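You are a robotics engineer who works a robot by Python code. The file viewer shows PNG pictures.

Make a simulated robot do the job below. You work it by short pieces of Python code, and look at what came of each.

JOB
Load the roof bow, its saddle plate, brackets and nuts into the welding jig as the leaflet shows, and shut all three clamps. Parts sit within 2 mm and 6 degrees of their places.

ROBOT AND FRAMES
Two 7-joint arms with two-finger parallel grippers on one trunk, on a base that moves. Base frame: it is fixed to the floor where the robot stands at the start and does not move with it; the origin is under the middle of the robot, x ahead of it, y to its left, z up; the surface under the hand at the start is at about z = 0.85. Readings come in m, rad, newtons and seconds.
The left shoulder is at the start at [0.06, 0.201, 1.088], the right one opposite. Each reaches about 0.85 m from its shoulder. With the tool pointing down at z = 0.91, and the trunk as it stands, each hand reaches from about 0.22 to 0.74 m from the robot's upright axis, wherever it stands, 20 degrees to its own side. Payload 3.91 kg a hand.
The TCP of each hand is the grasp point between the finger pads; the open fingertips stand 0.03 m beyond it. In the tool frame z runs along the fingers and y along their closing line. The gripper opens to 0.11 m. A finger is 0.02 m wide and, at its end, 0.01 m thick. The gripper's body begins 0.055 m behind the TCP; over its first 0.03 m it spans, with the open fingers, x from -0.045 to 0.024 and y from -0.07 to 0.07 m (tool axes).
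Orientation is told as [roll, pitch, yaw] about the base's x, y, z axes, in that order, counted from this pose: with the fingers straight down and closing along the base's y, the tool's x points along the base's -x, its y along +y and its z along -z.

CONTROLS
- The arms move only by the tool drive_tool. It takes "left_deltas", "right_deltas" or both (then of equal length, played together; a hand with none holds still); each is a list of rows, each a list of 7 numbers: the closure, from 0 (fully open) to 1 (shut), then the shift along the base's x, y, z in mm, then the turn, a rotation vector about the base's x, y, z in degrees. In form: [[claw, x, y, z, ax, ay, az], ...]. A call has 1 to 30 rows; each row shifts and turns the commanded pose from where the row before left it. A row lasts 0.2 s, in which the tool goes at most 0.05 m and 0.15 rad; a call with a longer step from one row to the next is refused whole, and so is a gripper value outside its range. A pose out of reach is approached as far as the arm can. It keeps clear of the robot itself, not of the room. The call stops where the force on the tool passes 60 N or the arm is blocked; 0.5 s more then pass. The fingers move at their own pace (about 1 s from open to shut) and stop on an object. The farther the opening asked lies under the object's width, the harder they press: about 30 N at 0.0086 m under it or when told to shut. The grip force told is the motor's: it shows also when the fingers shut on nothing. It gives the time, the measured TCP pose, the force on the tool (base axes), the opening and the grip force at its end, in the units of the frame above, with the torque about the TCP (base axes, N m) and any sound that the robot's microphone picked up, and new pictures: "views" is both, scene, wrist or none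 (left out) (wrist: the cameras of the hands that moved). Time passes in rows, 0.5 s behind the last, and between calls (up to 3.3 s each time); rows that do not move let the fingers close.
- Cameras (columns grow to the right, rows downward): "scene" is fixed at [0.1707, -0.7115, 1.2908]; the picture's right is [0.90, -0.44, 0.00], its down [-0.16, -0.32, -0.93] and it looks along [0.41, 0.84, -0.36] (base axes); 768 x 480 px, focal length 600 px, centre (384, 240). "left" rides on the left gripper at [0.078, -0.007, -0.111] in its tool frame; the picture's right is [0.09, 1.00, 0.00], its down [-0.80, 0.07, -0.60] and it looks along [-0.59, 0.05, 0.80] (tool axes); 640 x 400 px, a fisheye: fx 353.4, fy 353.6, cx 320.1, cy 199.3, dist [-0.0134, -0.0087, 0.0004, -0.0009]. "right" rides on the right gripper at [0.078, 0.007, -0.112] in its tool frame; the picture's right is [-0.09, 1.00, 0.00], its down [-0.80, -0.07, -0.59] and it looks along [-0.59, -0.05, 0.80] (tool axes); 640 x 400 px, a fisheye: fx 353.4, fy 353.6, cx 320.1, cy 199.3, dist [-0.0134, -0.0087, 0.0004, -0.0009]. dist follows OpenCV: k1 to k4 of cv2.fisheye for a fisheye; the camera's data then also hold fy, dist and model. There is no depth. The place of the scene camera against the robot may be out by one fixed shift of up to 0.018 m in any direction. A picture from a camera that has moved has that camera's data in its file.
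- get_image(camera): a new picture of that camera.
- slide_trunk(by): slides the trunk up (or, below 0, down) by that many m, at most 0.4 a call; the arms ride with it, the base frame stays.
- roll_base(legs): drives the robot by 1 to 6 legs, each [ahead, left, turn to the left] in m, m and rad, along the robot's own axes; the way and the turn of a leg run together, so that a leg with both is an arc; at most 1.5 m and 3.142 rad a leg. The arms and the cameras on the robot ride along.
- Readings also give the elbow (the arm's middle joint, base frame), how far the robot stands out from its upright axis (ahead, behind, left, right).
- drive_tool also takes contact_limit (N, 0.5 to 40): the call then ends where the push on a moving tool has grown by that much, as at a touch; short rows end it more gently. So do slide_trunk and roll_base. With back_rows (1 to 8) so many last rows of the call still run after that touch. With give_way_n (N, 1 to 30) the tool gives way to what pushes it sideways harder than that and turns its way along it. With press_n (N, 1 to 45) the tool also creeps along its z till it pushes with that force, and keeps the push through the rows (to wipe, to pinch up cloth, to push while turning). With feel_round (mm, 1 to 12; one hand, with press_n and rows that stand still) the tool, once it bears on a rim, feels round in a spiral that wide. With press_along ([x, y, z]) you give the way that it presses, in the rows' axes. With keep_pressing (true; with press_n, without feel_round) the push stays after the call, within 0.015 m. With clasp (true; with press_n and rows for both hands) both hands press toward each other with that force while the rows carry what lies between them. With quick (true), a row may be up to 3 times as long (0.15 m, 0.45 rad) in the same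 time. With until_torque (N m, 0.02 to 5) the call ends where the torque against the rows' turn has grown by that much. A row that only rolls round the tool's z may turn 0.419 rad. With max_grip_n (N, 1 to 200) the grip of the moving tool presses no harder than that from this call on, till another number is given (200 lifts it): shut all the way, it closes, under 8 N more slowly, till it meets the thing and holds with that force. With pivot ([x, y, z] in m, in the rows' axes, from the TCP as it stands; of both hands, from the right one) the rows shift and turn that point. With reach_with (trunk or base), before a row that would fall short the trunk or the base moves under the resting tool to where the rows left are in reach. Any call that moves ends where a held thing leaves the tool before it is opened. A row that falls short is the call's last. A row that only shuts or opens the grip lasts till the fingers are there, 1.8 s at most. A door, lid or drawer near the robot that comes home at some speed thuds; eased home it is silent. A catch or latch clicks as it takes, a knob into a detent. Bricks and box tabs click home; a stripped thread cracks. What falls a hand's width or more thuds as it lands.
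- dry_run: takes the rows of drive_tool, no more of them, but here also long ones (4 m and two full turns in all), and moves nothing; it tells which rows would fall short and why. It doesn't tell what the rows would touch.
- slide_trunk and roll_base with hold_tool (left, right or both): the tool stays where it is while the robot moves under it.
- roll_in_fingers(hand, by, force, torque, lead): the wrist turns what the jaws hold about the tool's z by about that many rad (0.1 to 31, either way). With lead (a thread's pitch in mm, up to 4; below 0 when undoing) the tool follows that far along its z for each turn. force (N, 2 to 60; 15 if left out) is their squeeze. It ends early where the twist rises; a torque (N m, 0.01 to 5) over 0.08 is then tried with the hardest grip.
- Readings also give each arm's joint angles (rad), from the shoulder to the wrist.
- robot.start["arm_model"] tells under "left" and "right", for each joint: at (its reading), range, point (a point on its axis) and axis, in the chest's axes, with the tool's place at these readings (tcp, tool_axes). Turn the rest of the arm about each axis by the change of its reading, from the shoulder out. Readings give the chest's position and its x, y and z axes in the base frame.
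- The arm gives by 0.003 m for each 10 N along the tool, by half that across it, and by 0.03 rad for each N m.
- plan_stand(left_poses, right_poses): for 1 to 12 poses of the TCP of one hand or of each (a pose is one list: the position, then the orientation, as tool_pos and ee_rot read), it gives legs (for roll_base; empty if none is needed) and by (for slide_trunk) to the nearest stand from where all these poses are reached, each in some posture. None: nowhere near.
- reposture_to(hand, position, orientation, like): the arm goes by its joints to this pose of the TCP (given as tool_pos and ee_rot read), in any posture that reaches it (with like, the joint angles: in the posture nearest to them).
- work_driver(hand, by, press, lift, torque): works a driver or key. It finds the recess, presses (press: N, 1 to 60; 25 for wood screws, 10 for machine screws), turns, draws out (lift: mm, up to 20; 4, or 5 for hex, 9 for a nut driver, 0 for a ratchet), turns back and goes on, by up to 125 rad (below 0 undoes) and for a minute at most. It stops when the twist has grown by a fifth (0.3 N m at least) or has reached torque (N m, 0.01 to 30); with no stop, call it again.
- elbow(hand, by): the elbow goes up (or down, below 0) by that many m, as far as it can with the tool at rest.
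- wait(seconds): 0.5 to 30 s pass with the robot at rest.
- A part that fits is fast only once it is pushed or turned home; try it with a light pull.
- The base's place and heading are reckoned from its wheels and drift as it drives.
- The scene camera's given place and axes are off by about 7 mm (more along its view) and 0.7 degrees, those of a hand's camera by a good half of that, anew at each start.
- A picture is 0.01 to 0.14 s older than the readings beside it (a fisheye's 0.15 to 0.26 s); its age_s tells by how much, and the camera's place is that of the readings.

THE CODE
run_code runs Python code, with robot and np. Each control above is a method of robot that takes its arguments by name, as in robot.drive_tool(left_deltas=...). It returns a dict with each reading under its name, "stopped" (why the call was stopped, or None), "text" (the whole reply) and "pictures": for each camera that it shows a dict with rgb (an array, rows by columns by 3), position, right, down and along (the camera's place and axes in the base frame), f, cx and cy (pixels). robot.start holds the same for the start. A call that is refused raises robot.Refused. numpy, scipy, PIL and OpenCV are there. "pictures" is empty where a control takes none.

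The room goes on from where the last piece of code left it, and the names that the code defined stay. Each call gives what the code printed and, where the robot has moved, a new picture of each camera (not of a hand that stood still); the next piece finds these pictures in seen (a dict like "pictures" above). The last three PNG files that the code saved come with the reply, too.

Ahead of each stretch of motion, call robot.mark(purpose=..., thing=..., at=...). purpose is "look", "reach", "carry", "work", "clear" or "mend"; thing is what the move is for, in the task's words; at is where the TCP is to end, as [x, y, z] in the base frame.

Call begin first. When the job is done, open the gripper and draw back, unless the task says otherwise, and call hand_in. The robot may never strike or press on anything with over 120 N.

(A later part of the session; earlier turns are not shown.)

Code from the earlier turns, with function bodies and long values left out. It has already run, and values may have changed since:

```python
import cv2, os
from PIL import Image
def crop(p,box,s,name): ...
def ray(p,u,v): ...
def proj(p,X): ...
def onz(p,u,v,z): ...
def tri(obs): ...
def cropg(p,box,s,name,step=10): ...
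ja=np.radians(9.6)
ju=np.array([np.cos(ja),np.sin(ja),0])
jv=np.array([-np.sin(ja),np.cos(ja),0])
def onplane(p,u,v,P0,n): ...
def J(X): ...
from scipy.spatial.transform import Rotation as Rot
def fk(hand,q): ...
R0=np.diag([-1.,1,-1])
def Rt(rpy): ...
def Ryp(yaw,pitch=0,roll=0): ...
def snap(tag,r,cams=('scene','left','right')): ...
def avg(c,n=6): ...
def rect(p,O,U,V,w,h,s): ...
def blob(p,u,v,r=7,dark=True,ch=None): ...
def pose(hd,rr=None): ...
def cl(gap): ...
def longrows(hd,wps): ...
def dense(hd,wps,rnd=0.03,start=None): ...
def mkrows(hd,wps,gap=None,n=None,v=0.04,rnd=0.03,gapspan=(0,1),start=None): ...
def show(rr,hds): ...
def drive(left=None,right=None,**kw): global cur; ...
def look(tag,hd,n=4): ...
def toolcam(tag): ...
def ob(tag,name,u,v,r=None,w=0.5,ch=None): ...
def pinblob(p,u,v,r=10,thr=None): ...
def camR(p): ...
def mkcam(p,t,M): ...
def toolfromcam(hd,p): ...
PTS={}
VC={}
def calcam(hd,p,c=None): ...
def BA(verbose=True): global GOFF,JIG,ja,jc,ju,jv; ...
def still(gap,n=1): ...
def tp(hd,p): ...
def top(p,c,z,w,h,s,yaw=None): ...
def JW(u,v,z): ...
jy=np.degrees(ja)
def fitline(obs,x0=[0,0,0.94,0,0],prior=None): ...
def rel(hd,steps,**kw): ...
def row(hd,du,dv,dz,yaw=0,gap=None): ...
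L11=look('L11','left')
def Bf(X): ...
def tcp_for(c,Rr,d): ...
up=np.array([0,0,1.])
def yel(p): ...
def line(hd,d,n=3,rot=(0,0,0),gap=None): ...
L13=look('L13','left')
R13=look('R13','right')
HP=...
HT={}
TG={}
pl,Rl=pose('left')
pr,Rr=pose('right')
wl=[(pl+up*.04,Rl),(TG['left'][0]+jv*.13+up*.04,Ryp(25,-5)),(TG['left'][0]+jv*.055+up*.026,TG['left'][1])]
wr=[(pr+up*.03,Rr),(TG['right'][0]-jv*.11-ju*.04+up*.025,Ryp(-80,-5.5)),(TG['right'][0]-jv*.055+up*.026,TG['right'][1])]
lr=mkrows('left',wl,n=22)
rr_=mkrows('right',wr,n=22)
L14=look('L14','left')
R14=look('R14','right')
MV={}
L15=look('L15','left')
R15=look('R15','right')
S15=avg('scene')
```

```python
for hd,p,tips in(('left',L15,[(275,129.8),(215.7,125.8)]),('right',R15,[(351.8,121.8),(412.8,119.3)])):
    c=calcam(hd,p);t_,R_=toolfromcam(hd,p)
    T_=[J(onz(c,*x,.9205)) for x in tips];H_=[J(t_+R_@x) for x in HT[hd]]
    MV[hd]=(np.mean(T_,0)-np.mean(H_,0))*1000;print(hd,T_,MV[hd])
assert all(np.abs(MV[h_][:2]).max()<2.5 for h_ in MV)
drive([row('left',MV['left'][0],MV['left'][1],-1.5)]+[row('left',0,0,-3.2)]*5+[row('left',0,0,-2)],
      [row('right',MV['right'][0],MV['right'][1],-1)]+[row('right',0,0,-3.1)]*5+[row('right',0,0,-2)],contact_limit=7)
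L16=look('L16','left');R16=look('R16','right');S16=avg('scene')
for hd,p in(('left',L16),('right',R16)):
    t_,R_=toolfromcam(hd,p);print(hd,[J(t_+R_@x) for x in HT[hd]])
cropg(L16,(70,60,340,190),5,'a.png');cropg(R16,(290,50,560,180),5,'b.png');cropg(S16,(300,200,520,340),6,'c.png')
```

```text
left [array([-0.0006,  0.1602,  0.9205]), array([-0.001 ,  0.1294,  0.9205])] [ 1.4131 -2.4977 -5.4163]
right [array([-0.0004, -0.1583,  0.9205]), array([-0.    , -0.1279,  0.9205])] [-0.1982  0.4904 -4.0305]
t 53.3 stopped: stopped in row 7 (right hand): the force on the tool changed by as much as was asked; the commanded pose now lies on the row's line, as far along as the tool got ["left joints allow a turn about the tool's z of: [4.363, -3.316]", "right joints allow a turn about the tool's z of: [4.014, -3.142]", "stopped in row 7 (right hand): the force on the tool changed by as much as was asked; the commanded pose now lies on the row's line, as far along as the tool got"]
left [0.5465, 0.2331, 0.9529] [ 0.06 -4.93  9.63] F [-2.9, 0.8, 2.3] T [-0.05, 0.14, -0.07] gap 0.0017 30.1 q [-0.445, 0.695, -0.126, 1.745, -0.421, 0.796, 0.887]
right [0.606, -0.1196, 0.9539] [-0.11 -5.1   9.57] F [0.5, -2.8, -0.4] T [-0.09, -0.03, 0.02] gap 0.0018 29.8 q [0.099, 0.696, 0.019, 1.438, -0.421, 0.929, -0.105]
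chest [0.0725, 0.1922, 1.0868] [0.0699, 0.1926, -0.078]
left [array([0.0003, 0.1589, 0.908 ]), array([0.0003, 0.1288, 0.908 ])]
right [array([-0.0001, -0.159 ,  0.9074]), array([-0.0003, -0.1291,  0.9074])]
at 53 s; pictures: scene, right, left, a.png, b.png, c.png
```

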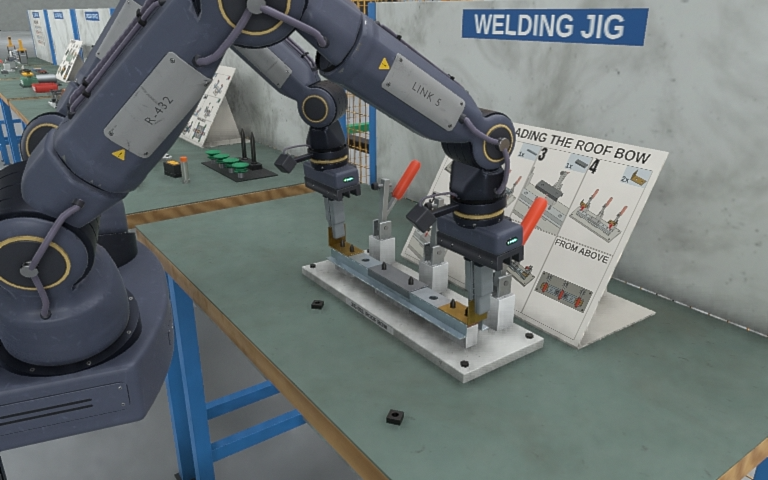

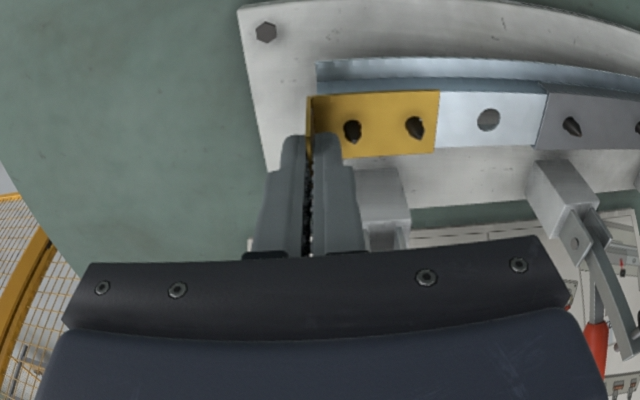

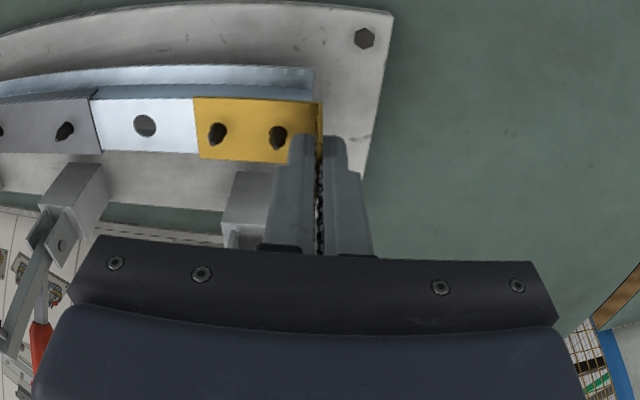

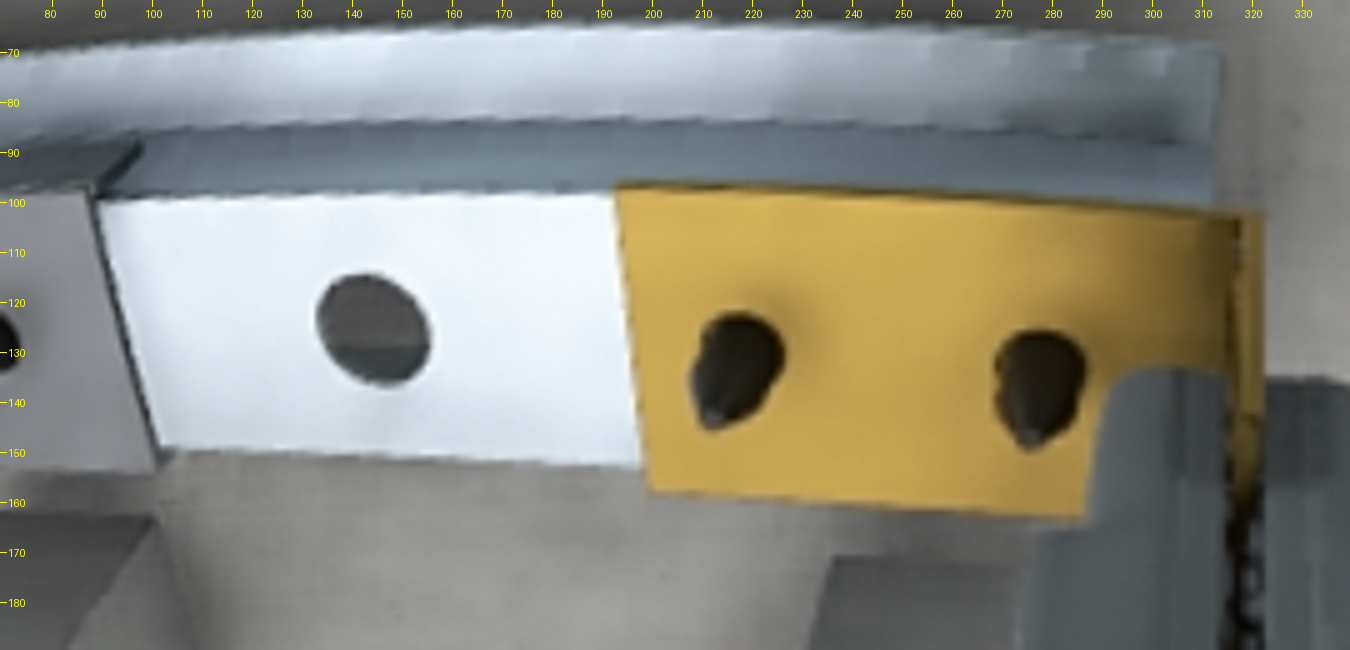

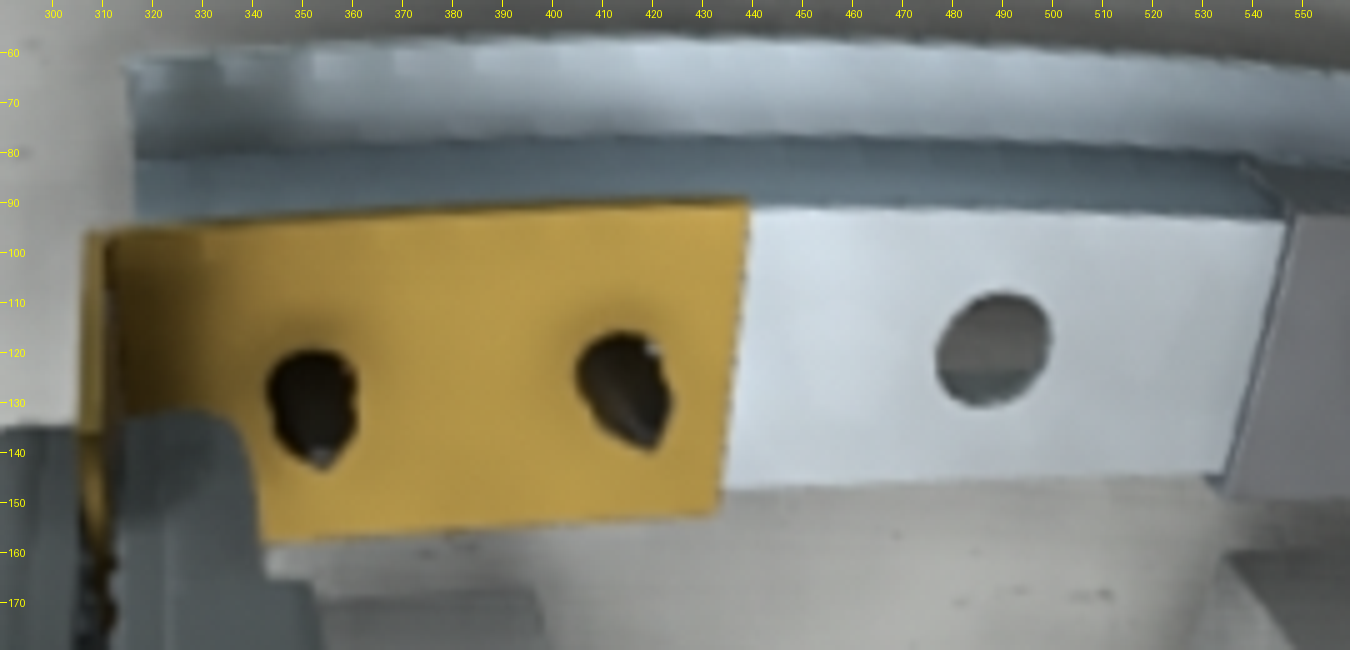

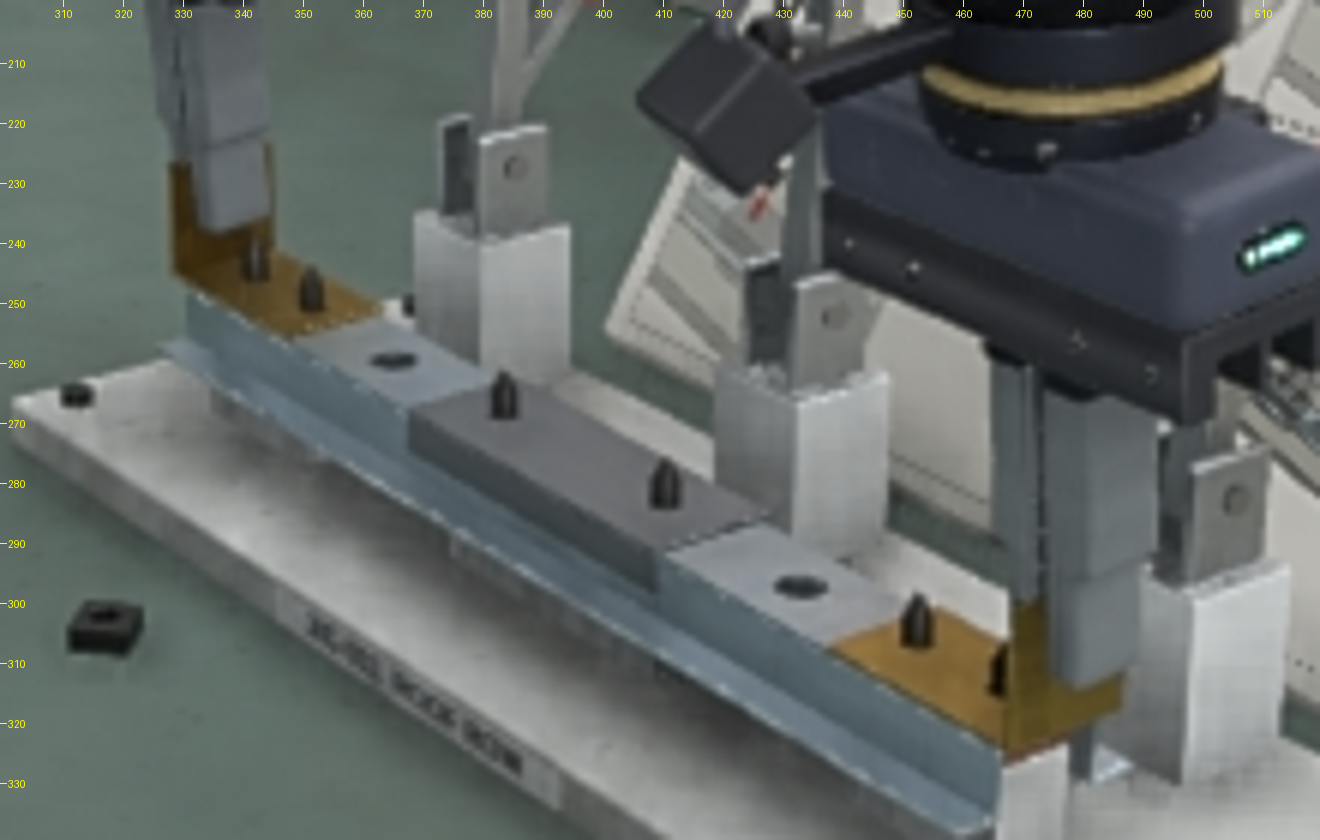

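```python
def sqang(c,px,z):
    Q=np.array([onz(c,u,v,z) for u,v in px]);m=Q.mean(0);d=(Q-m)[:,0]+1j*(Q-m)[:,1]
    return m,(np.degrees(np.angle((d**4).sum())/4)+45+45)%90-45,np.abs(d).mean()*2**.5
nR=sqang(VC['R12'],[(100.5,160.5),(118,154.3),(130.3,173.3),(112.7,179.3)],.856);print(nR)
im=top(calcam('left',L11),PTS['nL'],.856,.05,.05,14000,np.radians(-38));Image.fromarray(np.clip(im*2.,0,255).astype(np.uint8)).save('a.png')
NL=np.array([*PTS['nL'][:2],0.905]);NR=np.array([*nR[0][:2],0.905]);RL=Ryp(-38);RR=Ryp(nR[1])
pl,Rl=pose('left');pr,Rr=pose('right')
wl=[(pl+up*.036-ju*.003,Rl),(JW(-.06,.15,.99),Ryp(0,-3)),(NL+up*.05,RL),(NL,RL)]
wr=[(pr+up*.036-ju*.003,Rr),(JW(-.06,-.19,.99),Ryp(jy,-3)),(NR+up*.04,RR),(NR,RR)]
lr=mkrows('left',wl,gap=.034,n=13,rnd=.015,gapspan=(.25,.7));rr_=mkrows('right',wr,gap=.034,n=13,rnd=.015,gapspan=(.25,.7))
print(robot.dry_run(left_deltas=lr,right_deltas=rr_)['text'])
robot.mark(purpose='clear',thing='brackets',at=list(pl+up*.036))
drive(still(.013),still(.013),views='none')
robot.mark(purpose='reach',thing='nuts',at=list(NL))
def both(wl,wr,n,gl=None,gr=None,**kw):
    while True:
        a=mkrows('left',wl,gap=gl,n=n,**kw);b=mkrows('right',wr,gap=gr,n=n,**kw);A=np.array(a+b)
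        if np.linalg.norm(A[:,4:],axis=1).max()<8.5 and np.linalg.norm(A[:,1:4],axis=1).max()<48:return a,b
        n+=1
lr,rr_=both(wl,wr,12,.034,.034,rnd=.015,gapspan=(.25,.7));print(len(lr))
drive(lr,rr_)
L17=look('L17','left');R17=look('R17','right');print(tp('left',L17),tp('right',R17))
def br(im,k=2):return np.clip(im*float(k),0,255).astype(np.uint8)
Image.fromarray(br(np.hstack([top(calcam('left',L17),NL,.856,.04,.04,16000,np.radians(-38)),top(calcam('right',R17),NR,.856,.04,.04,16000,np.radians(nR[1]))]))).save('b.png')
```

```text
(array([ 0.4464, -0.1881,  0.856 ]), np.float64(-43.4354566710052), np.float64(0.01697051924028788))
every row is in reach
t 54.0 stopped: None ["left joints allow a turn about the tool's z of: [4.363, -3.316]", "right joints allow a turn about the tool's z of: [4.014, -3.142]"]
left [0.5483, 0.2341, 0.9521] [-0.34 -4.98  9.57] F [0.2, -0.3, -0.3] T [-0.04, -0.02, 0.03] gap 0.0125 0.0 q [-0.44, 0.696, -0.126, 1.744, -0.419, 0.789, 0.881]
right [0.6044, -0.1166, 0.9537] [-0.11 -5.1   9.57] F [1.2, 0.2, -0.6] T [-0.03, 0.02, 0.01] gap 0.0128 0.1 q [0.096, 0.695, 0.017, 1.442, -0.421, 0.927, -0.101]
chest [0.0727, 0.1924, 1.0869] [0.0699, 0.1926, -0.078]
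12
t 56.8 stopped: None ["left joints allow a turn about the tool's z of: [3.84, -3.84]", "right joints allow a turn about the tool's z of: [3.491, -4.014]"]
left [0.467, 0.1241, 0.9035] [  0.4    0.06 -37.99] F [1.3, 0.4, -0.5] T [-0.01, 0.01, 0.0] gap 0.0327 0.1 q [-0.539, 0.89, 0.086, 1.759, -0.529, 0.771, 0.447]
right [0.4485, -0.1874, 0.9044] [  0.11  -0.23 -43.66] F [0.0, 0.1, 0.5] T [0.02, 0.0, 0.04] gap 0.0323 0.1 q [0.155, 0.487, -0.26, 1.913, -0.34, 0.648, 0.565]
chest [0.0722, 0.1905, 1.0871] [0.0699, 0.1926, -0.078]
(array([0.4664, 0.1254, 0.9033]), array([  0.3742,  -0.0705, -38.0184])) (array([ 0.4491, -0.1865,  0.9054]), array([  0.1658,  -0.2923, -43.7479]))
at 57 s; pictures: scene, right, left, a.png, b.png
```

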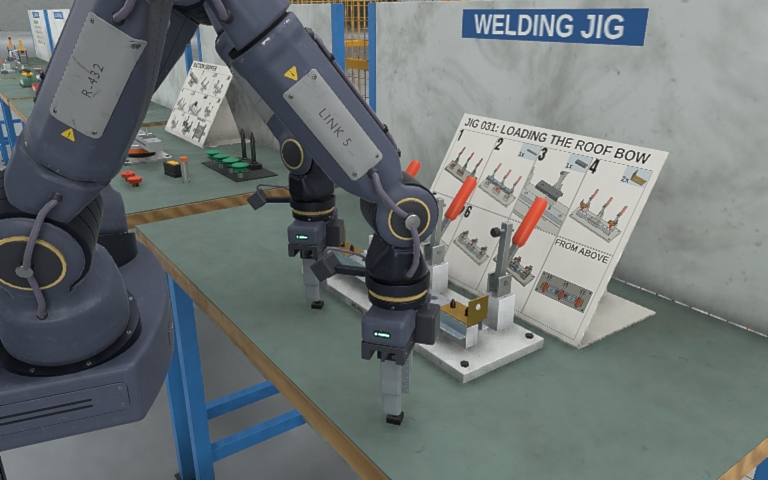

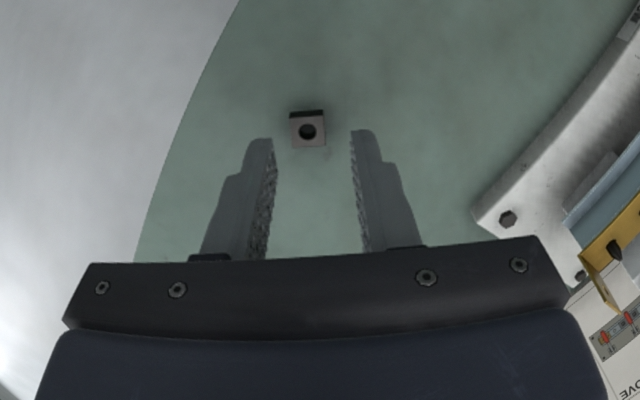

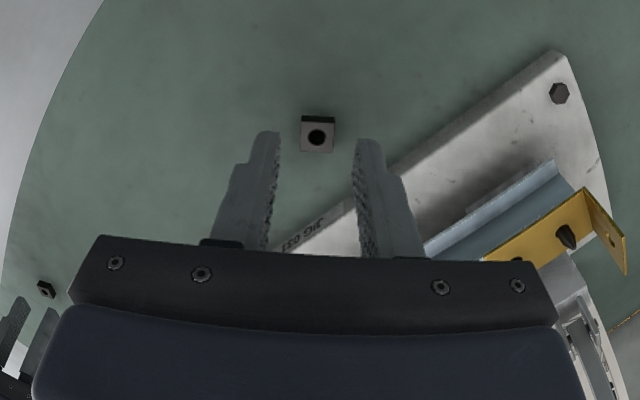

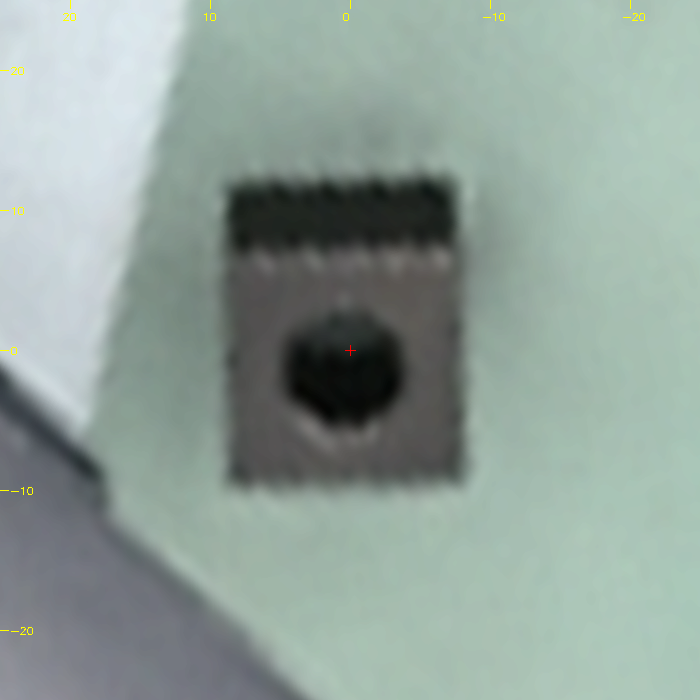

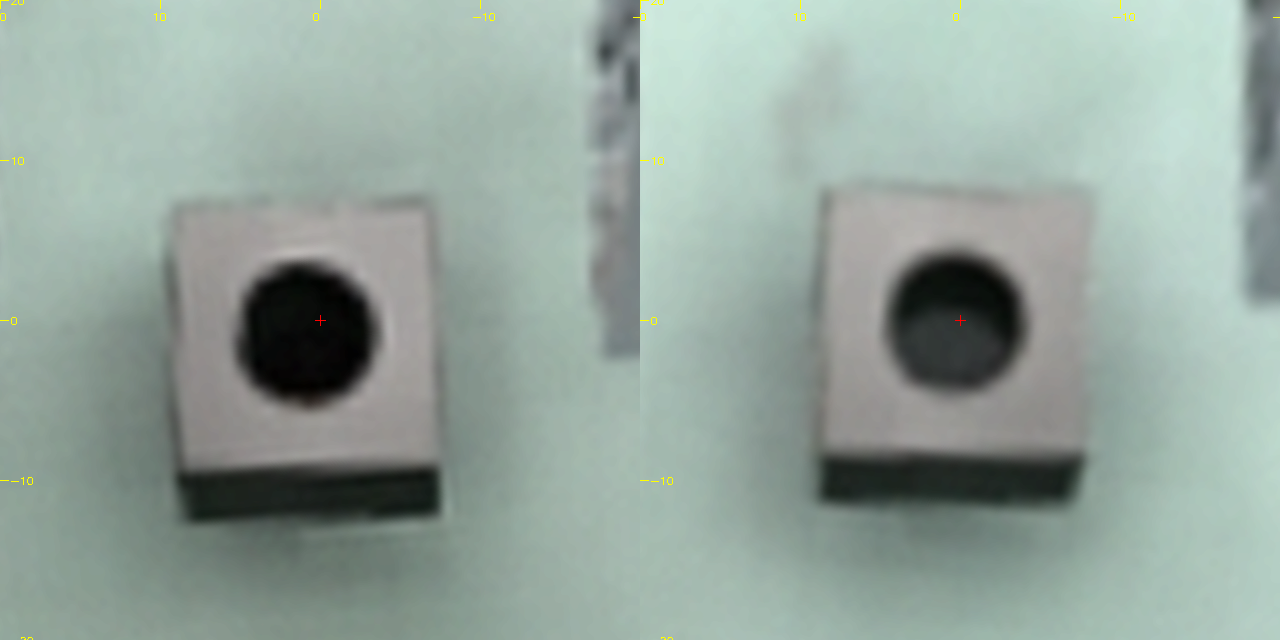

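```python
robot.mark(purpose='reach',thing='nuts',at=[0.467,0.125,0.8805])
drive(line('left',(.4,-.4,-22.7),4,rot=(0,0,1.2)),line('right',(-2.3,-1.3,-24.2),4,rot=(0,0,-.5)),contact_limit=6,views='none')
drive(still(0),still(0),views='none')
L18=look('L18','left');R18=look('R18','right');print(tp('left',L18),tp('right',R18))
def nutview(items,z,name,w=.04):
    ims=[]
    for hd,p in items:
        t_,e=tp(hd,p);ims.append(top(calcam(hd,p),t_,z if z>.5 else t_[2]-z,w,w,int(640/w),np.radians(e[2])))
    Image.fromarray(br(np.hstack(ims))).save(name)
nutview([('left',L18),('right',R18)],.856,'a.png')
```

```text
t 58.2 stopped: None ["left joints allow a turn about the tool's z of: [3.84, -3.84]", "right joints allow a turn about the tool's z of: [3.665, -4.189]"]
left [0.466, 0.1237, 0.8811] [  0.4    0.17 -36.96] F [0.6, 0.2, 0.8] T [0.02, -0.02, 0.03] gap 0.0327 0.0 q [-0.543, 0.939, 0.063, 1.758, -0.541, 0.723, 0.476]
right [0.4463, -0.1894, 0.881] [  0.11  -0.11 -44.12] F [0.5, -0.2, 0.3] T [0.0, -0.02, -0.01] gap 0.0323 0.1 q [0.18, 0.545, -0.267, 1.918, -0.34, 0.578, 0.565]
chest [0.0722, 0.1906, 1.087] [0.0699, 0.1926, -0.078]
t 59.2 stopped: None ["left joints allow a turn about the tool's z of: [3.84, -3.84]", "right joints allow a turn about the tool's z of: [3.665, -4.189]"]
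left [0.466, 0.1237, 0.8807] [  0.57  -0.4  -36.9 ] F [-0.3, -0.2, -0.1] T [0.01, -0.03, 0.01] gap 0.0157 29.3 q [-0.548, 0.939, 0.058, 1.765, -0.545, 0.71, 0.482]
right [0.4465, -0.1896, 0.8811] [  0.11   0.   -44.12] F [-0.7, 0.6, 0.6] T [0.01, -0.01, 0.01] gap 0.0159 29.7 q [0.182, 0.545, -0.267, 1.916, -0.339, 0.579, 0.564]
chest [0.0721, 0.1906, 1.087] [0.0699, 0.1926, -0.078]
(array([0.4655, 0.1223, 0.8813]), array([  0.4637,  -0.4058, -36.8437])) (array([ 0.446 , -0.189 ,  0.8819]), array([  0.1071,  -0.0698, -44.1571]))
at 59 s; pictures: scene, right, left, a.png
```

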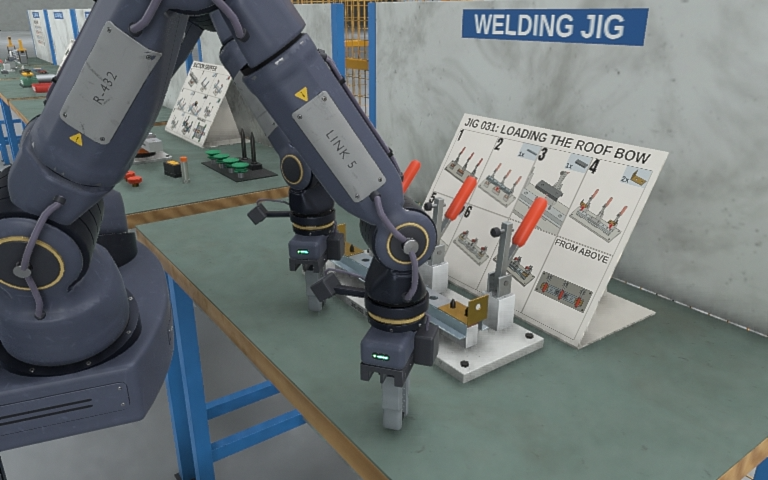

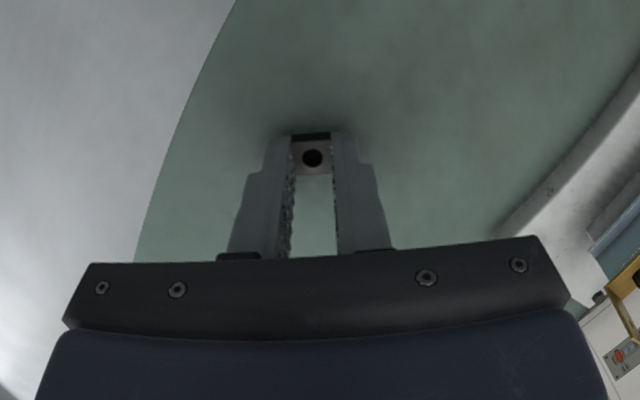

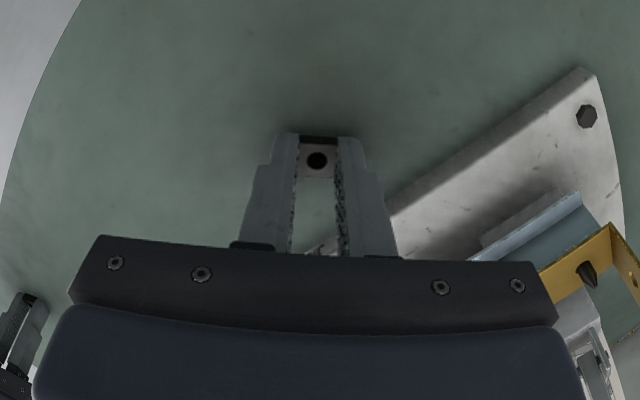

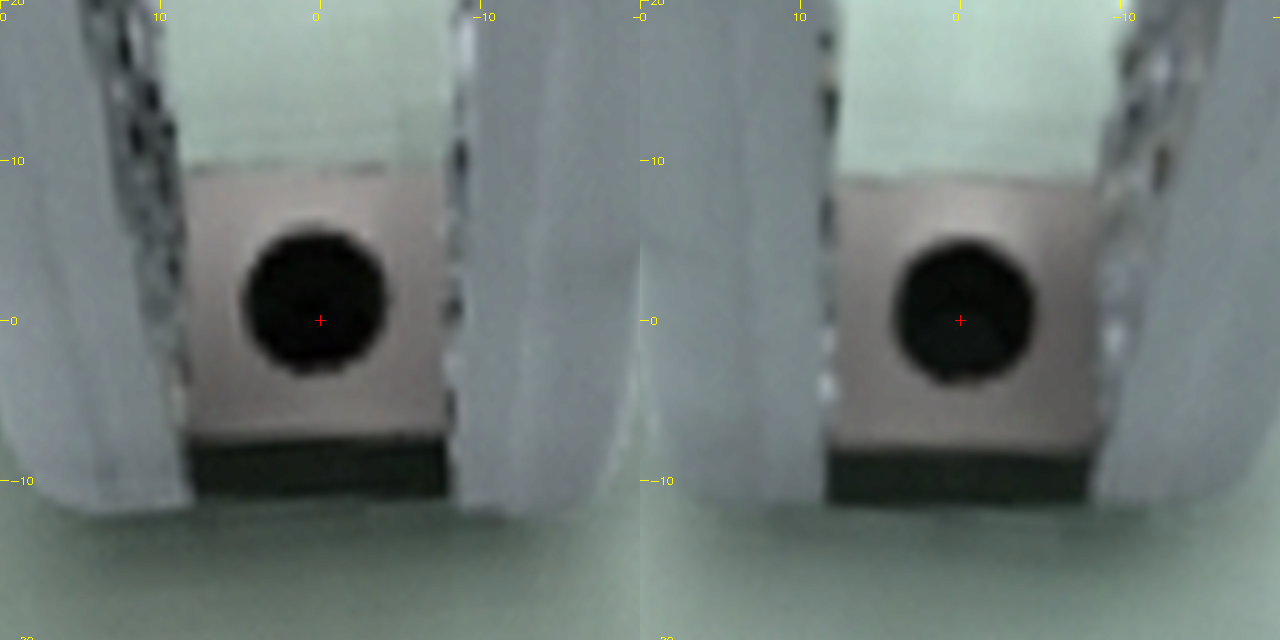

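```python
NP_={'left':blob(L18,317,160,15),'right':blob(R18,312,157,15)};NT={}
for hd,p,s in(('left',L18,1),('right',R18,-1)):
    c=calcam(hd,p);a=onz(c,*NP_[hd],.8563);t_,R_=toolfromcam(hd,p);NT[hd]=R_.T@(a-t_)
    Rp=Rot.from_euler('z',np.degrees(ja)-tp(hd,p)[1][2],degrees=True).as_matrix()@R_
    TG[hd]=(JW(0,s*.035,.9145)-Rp@NT[hd],Rp);print(hd,NP_[hd],NT[hd],J(TG[hd][0]))
robot.mark(purpose='carry',thing='nut',at=list(TG['left'][0]))
pl,Rl=pose('left');g,Rp=TG['left']
drive(mkrows('left',[(pl+up*.07,Ryp(-25)),(g+up*.04-ju*.045+jv*.02,Ryp(0)),(g+up*.034,Rp)],v=.022,rnd=.02))
L19=look('L19','left');t_,R_=toolfromcam('left',L19);print(J(t_+R_@NT['left']))
cropg(L19,(260,90,380,190),9,'a.png')
```

```text
left (316.54, 160.23) [-0.0006  0.0001  0.025 ] [-0.0008  0.0347  0.9395]
right (311.85, 157.53) [-0.0001 -0.0003  0.0256] [-0.0002 -0.0347  0.9401]
t 62.6 stopped: None ["left joints allow a turn about the tool's z of: [4.363, -2.793]"]
left [0.5703, 0.0927, 0.9734] [ 0.11 -0.34  9.57] F [-0.4, -0.2, 0.0] T [0.04, 0.02, -0.02] gap 0.0157 29.3 q [-0.597, 0.974, -0.066, 1.265, -0.274, 1.103, 0.948]
chest [0.0723, 0.1905, 1.087] [0.0699, 0.1926, -0.078]
[-0.0007  0.0357  0.9486]
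at 63 s; pictures: scene, left, a.png
```

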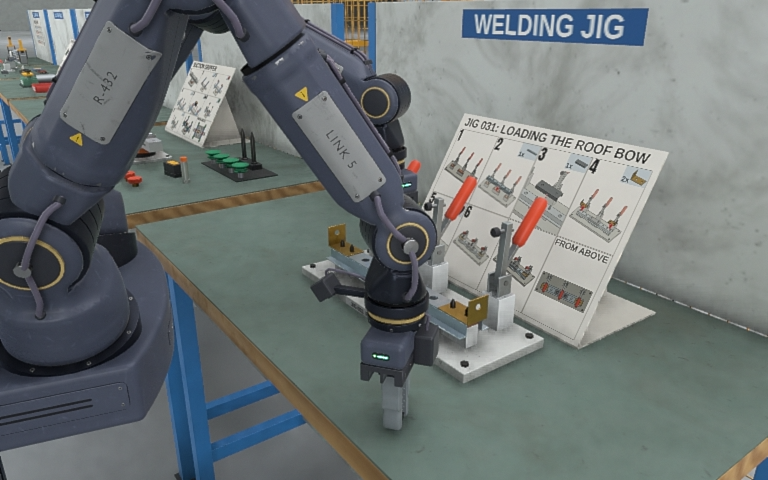

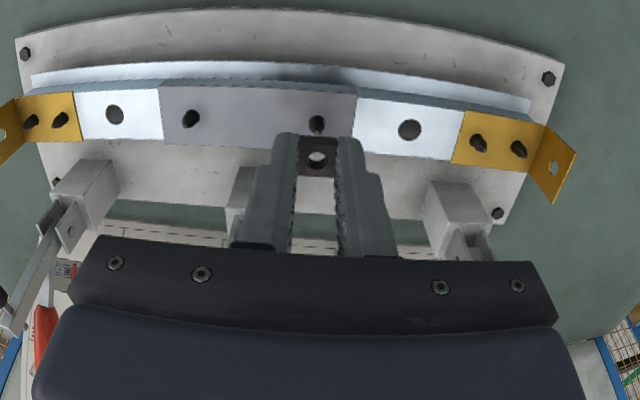

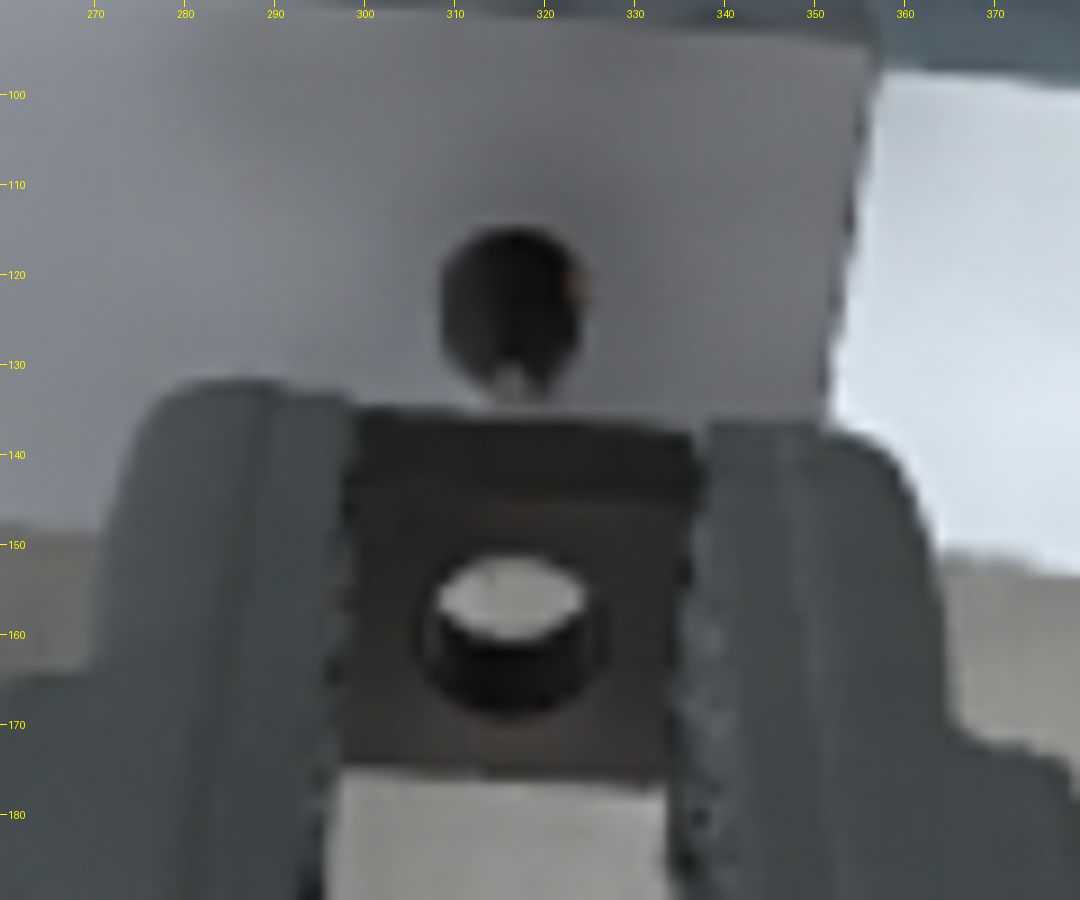

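```python
c=calcam('left',L19);tip=J(onz(c,316.2,132,.9207));hole=J(t_+R_@NT['left']);d=(tip-hole)*1000;print(tip,d)
assert np.abs(d[:2]).max()<2.5
drive([row('left',d[0],d[1],-7),row('left',0,0,-8),row('left',0,0,-3)],views='none')
L20=look('L20','left');t_,R_=toolfromcam('left',L20);c=calcam('left',L20)
def refs(hd,p,names):
    c=calcam(hd,p);o=[]
    for v in names:
        u0,v0=proj(c,JW(0,v,.9045))[0];o.append(J(onz(c,*blob(p,u0,v0,19),.9045)))
    return np.array(o)
ra_,rb_=refs('left',L19,[.087]),refs('left',L20,[.087]);print(ra_,rb_)
d=(tip+(rb_-ra_).mean(0)-J(t_+R_@NT['left']))*1000;print(d)
```

```text
[-0.0009  0.0353  0.9207] [ -0.2506  -0.3925 -27.9043]
t 63.5 stopped: None ["left joints allow a turn about the tool's z of: [4.363, -2.793]"]
left [0.5712, 0.092, 0.9561] [ 0.11 -0.23  9.57] F [0.1, 0.6, -0.3] T [-0.04, 0.01, 0.01] gap 0.0157 29.7 q [-0.59, 0.998, -0.07, 1.283, -0.278, 1.063, 0.953]
chest [0.0724, 0.1905, 1.087] [0.0699, 0.1926, -0.078]
[[-0.0003  0.0882  0.9045]] [[-0.0005  0.0872  0.9045]]
[ -0.6751  -0.6287 -10.5137]
at 64 s; pictures: scene, left
```

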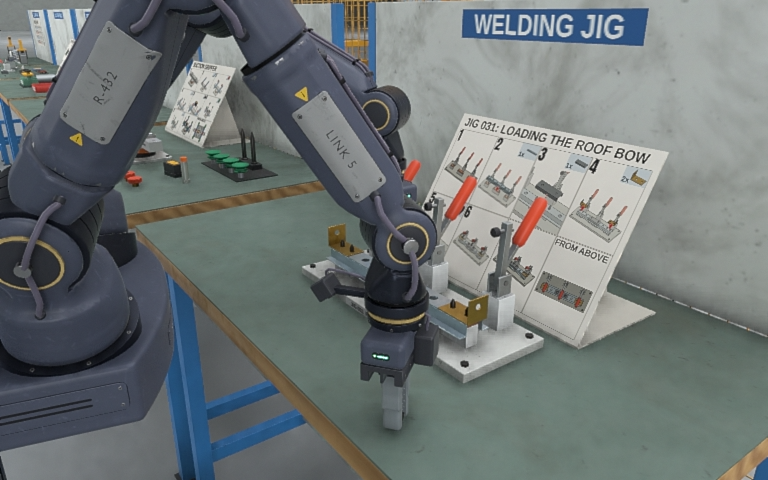

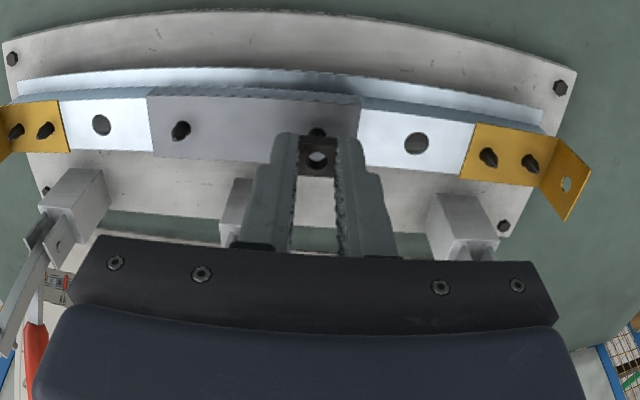

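```python
drive([row('left',-.5,-.4,-2)]+[row('left',0,0,-3)]*4+[row('left',0,0,-2.3),row('left',0,0,-1.5)],contact_limit=7)
L21=look('L21','left');t_,R_=toolfromcam('left',L21);print(J(t_+R_@NT['left']))
cropg(L21,(260,100,380,200),9,'a.png')
```

```text
t 65.2 stopped: None ["left joints allow a turn about the tool's z of: [4.363, -2.793]"]
left [0.5702, 0.0915, 0.9416] [ 0.4  -0.29  9.74] F [0.3, 4.1, 4.4] T [0.15, 0.04, -0.03] gap 0.0157 29.6 q [-0.588, 1.026, -0.077, 1.286, -0.281, 1.031, 0.958]
chest [0.0721, 0.1909, 1.0871] [0.0699, 0.1927, -0.078]
[-0.0004  0.0361  0.9145]
at 65 s; pictures: scene, left, a.png
```

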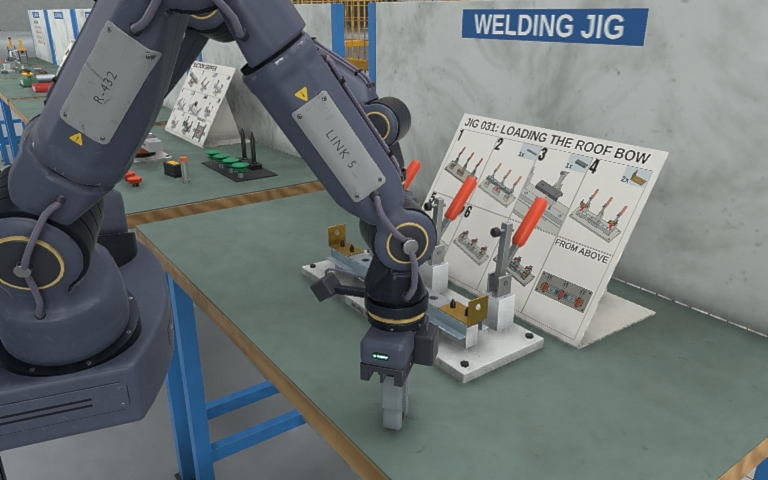

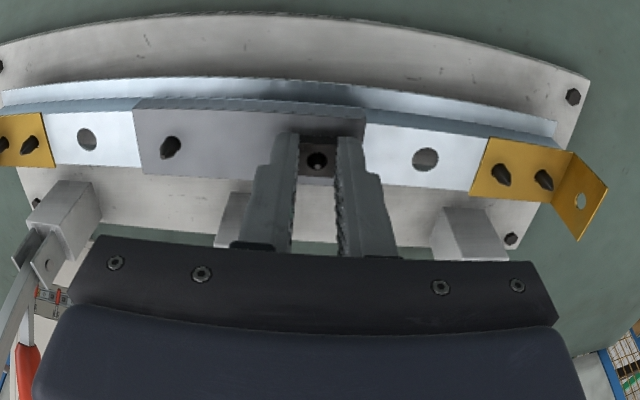

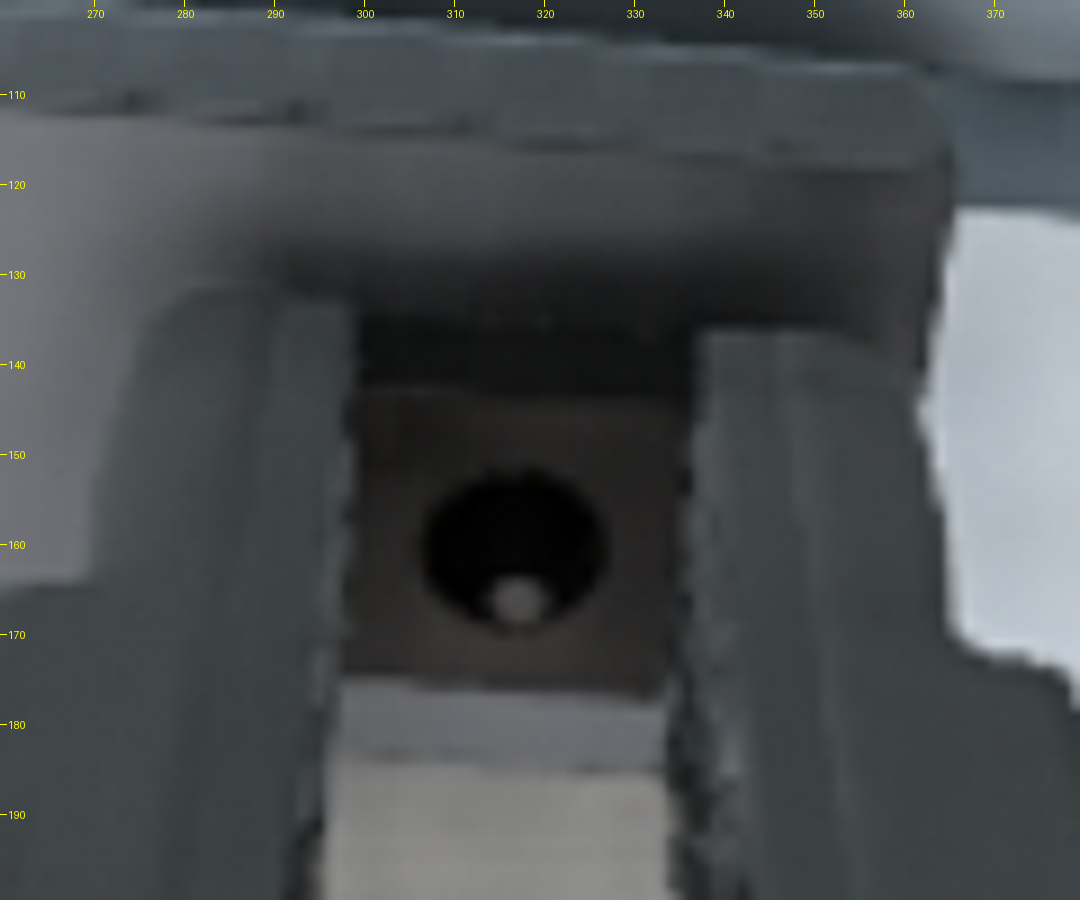

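```python
def side(c,v,name=None,u0=-.06,u1=.2,z0=.88,z1=1.08,s=4000):
    im=rect(c,JW(u0,v,z1),ju,-up,u1-u0,z1-z0,s).copy()
    for k in range(int(u0*100),int(u1*100)+1):
        x=int(round((k*.01-u0)*s));cv2.line(im,(x,0),(x,8),(255,255,0),1);cv2.putText(im,str(k*10),(x-10,20),0,.35,(255,255,0))
        for m in range(int(z0*100),int(z1*100)+1):cv2.circle(im,(x,int(round((z1-m*.01)*s))),1,(0,255,255),-1)
    for m in range(int(z0*100),int(z1*100)+1):
        y=int(round((z1-m*.01)*s));cv2.putText(im,str(m*10),(4,y+4),0,.35,(255,255,0))
    if name:Image.fromarray(im).save(name)
    return im
def SC(p):q=dict(VC['S']);q['rgb']=p['rgb'];return q
S21=avg('scene')
side(SC(S21),-.145,'a.png');side(calcam('right',R14),0,'b.png');side(VC['R2'],-.145,'c.png')
print('pivot',J(onplane(calcam('right',R14),608.7,209.7,JW(0,-.0095,0),jv)),J(onplane(calcam('left',L14),30,213.5,JW(0,.0095,0),jv)),J(onplane(VC['S'],505.3,282.5,JW(0,-.145-.0095,0),jv)))
```

```text
pivot [ 0.0765 -0.0095  0.9341] [0.0779 0.0095 0.9317] [ 0.0795 -0.1545  0.9322]
at 65 s; pictures: a.png, b.png, c.png
```

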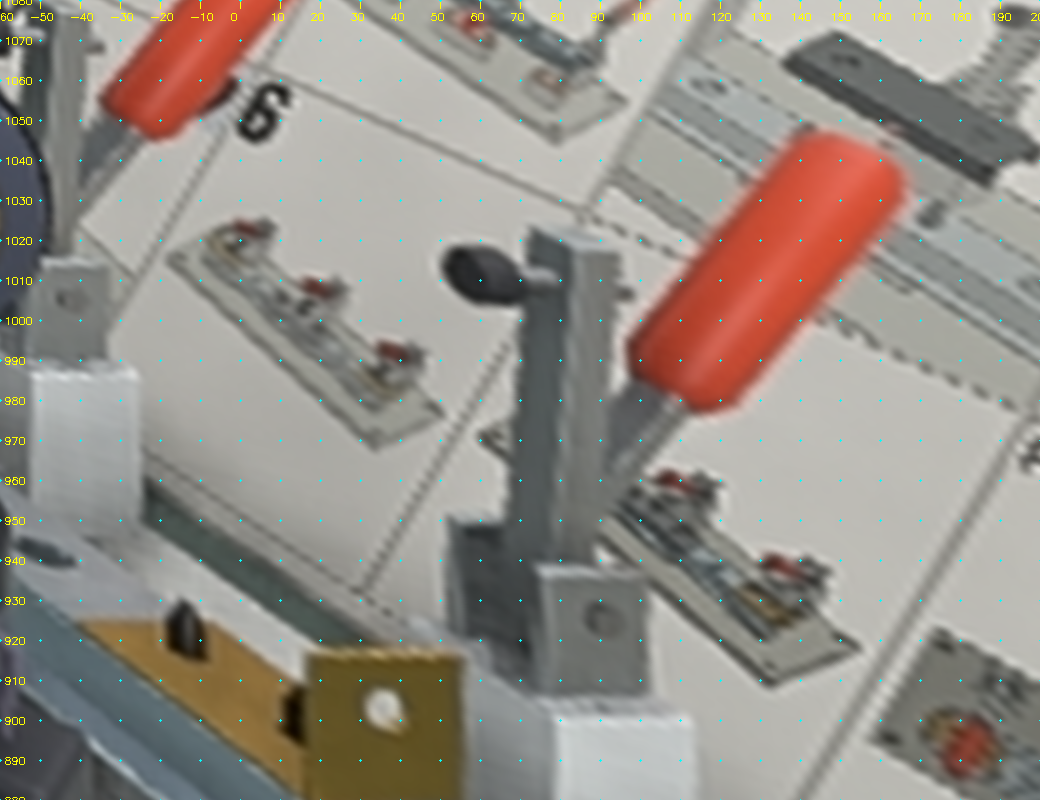

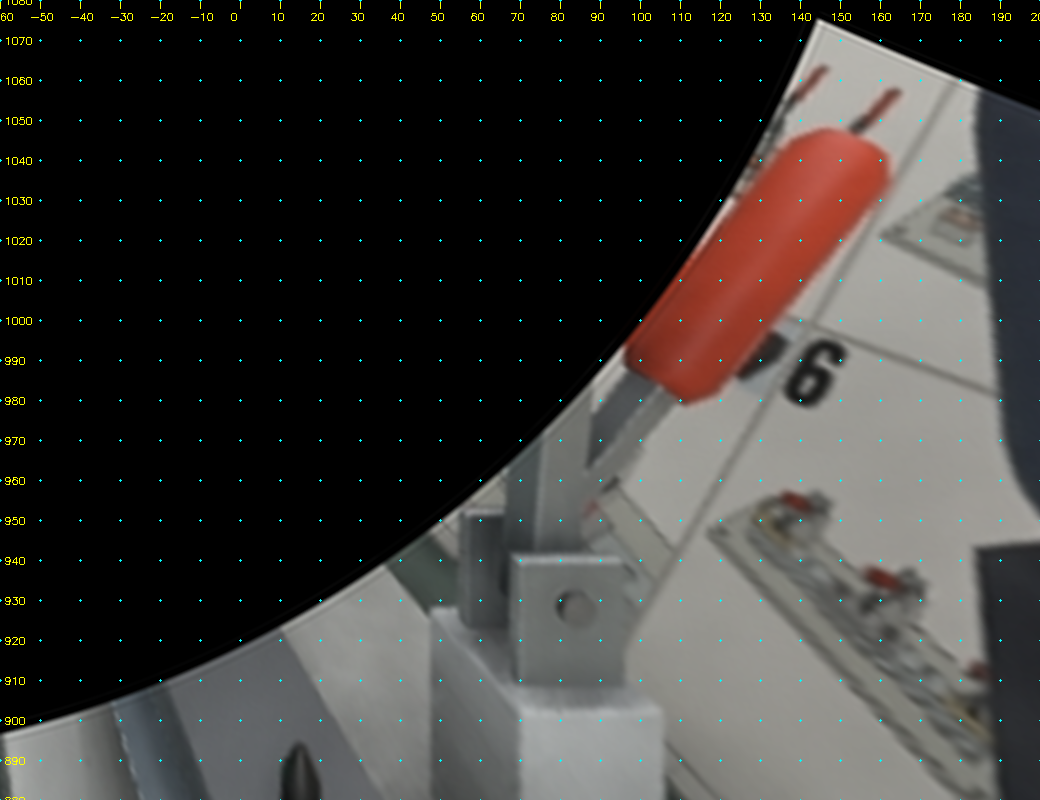

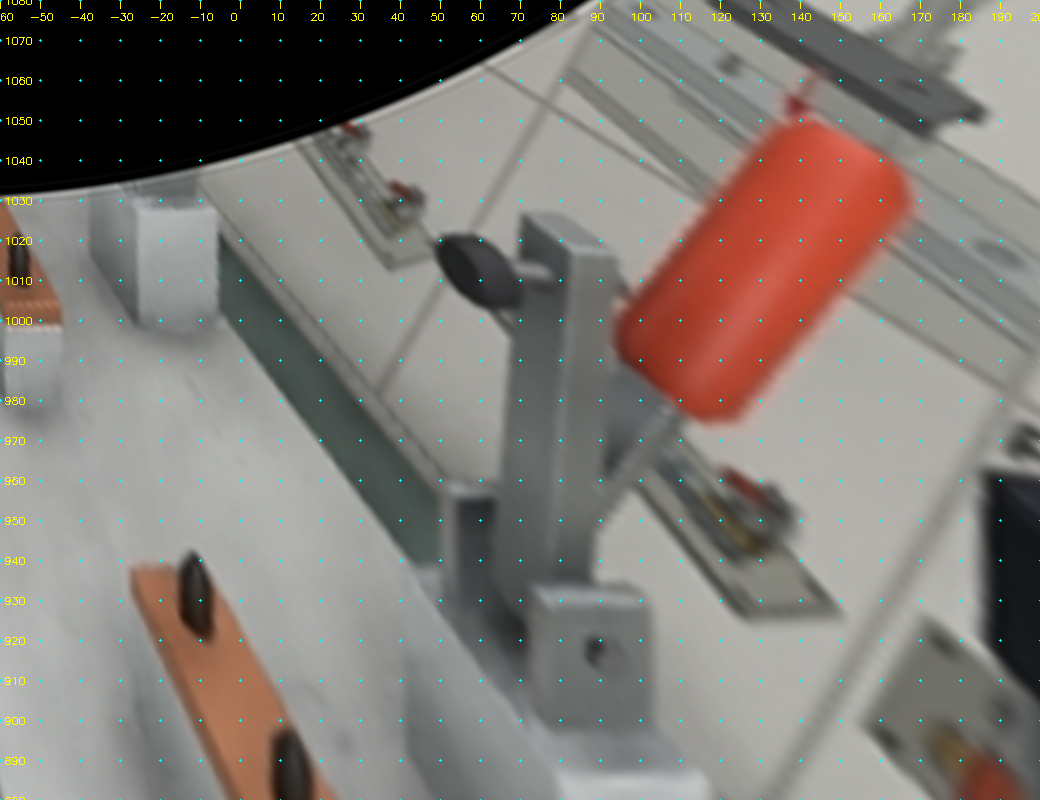

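```python
pl,Rl=pose('left');pr,Rr=pose('right');g,Rp=TG['right']
wl=[(pl+up*.035,Rl),(JW(-.015,.12,1.01),Ryp(jy,-5)),(JW(0,.25,1.05),Ryp(jy,-8))]
wr=[(pr+up*.06,Ryp(-38)),(g+up*.042-ju*.05-jv*.04,Ryp(0)),(g+up*.034,Rp)]
robot.mark(purpose='clear',thing='nut',at=list(wl[-1][0]))
drive([row('left',0,.5,.3,gap=.03)],views='none')
lr,rr_=both(wl,wr,14,.045,None,rnd=.018,gapspan=(.3,.8))
print(robot.dry_run(left_deltas=lr,right_deltas=rr_)['text'])
robot.mark(purpose='carry',thing='nut',at=list(g))
drive(lr,rr_)
R22=look('R22','right');t_,R_=toolfromcam('right',R22);print(J(t_+R_@NT['right']))
cropg(R22,(250,90,370,190),9,'a.png')
Image.fromarray(br(top(calcam('right',R22),JW(0,.035,0),.9145,.05,.05,14000),1.6)).save('b.png')
```

```text
t 66.8 stopped: None ["left joints allow a turn about the tool's z of: [4.363, -2.793]"]
left [0.5706, 0.0913, 0.9401] [0.29 0.06 9.74] F [0.1, 0.2, 0.2] T [0.02, 0.0, -0.03] gap 0.0299 0.1 q [-0.583, 1.03, -0.073, 1.281, -0.278, 1.037, 0.953]
chest [0.0723, 0.1904, 1.087] [0.0699, 0.1926, -0.078]
every row is in reach
t 70.8 stopped: None ["left joints allow a turn about the tool's z of: [4.014, -3.491]", "right joints allow a turn about the tool's z of: [3.84, -3.491]"]
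left [0.5341, 0.3061, 1.0482] [-0.17 -8.14  9.11] F [-0.2, 0.1, -0.3] T [0.02, 0.02, 0.01] gap 0.0426 0.1 q [-0.454, 0.382, -0.192, 1.806, -0.408, 0.963, 0.723]
right [0.5836, 0.0245, 0.9749] [-0.06 -0.23  9.4 ] F [0.6, 0.3, -0.3] T [0.02, -0.01, -0.01] gap 0.0159 29.6 q [-0.188, 0.726, 0.035, 1.497, -0.429, 1.033, 0.218]
chest [0.0714, 0.1931, 1.0856] [0.0699, 0.1926, -0.078]
[-0.0004 -0.0354  0.9492]
at 71 s; pictures: scene, right, left, a.png, b.png
```

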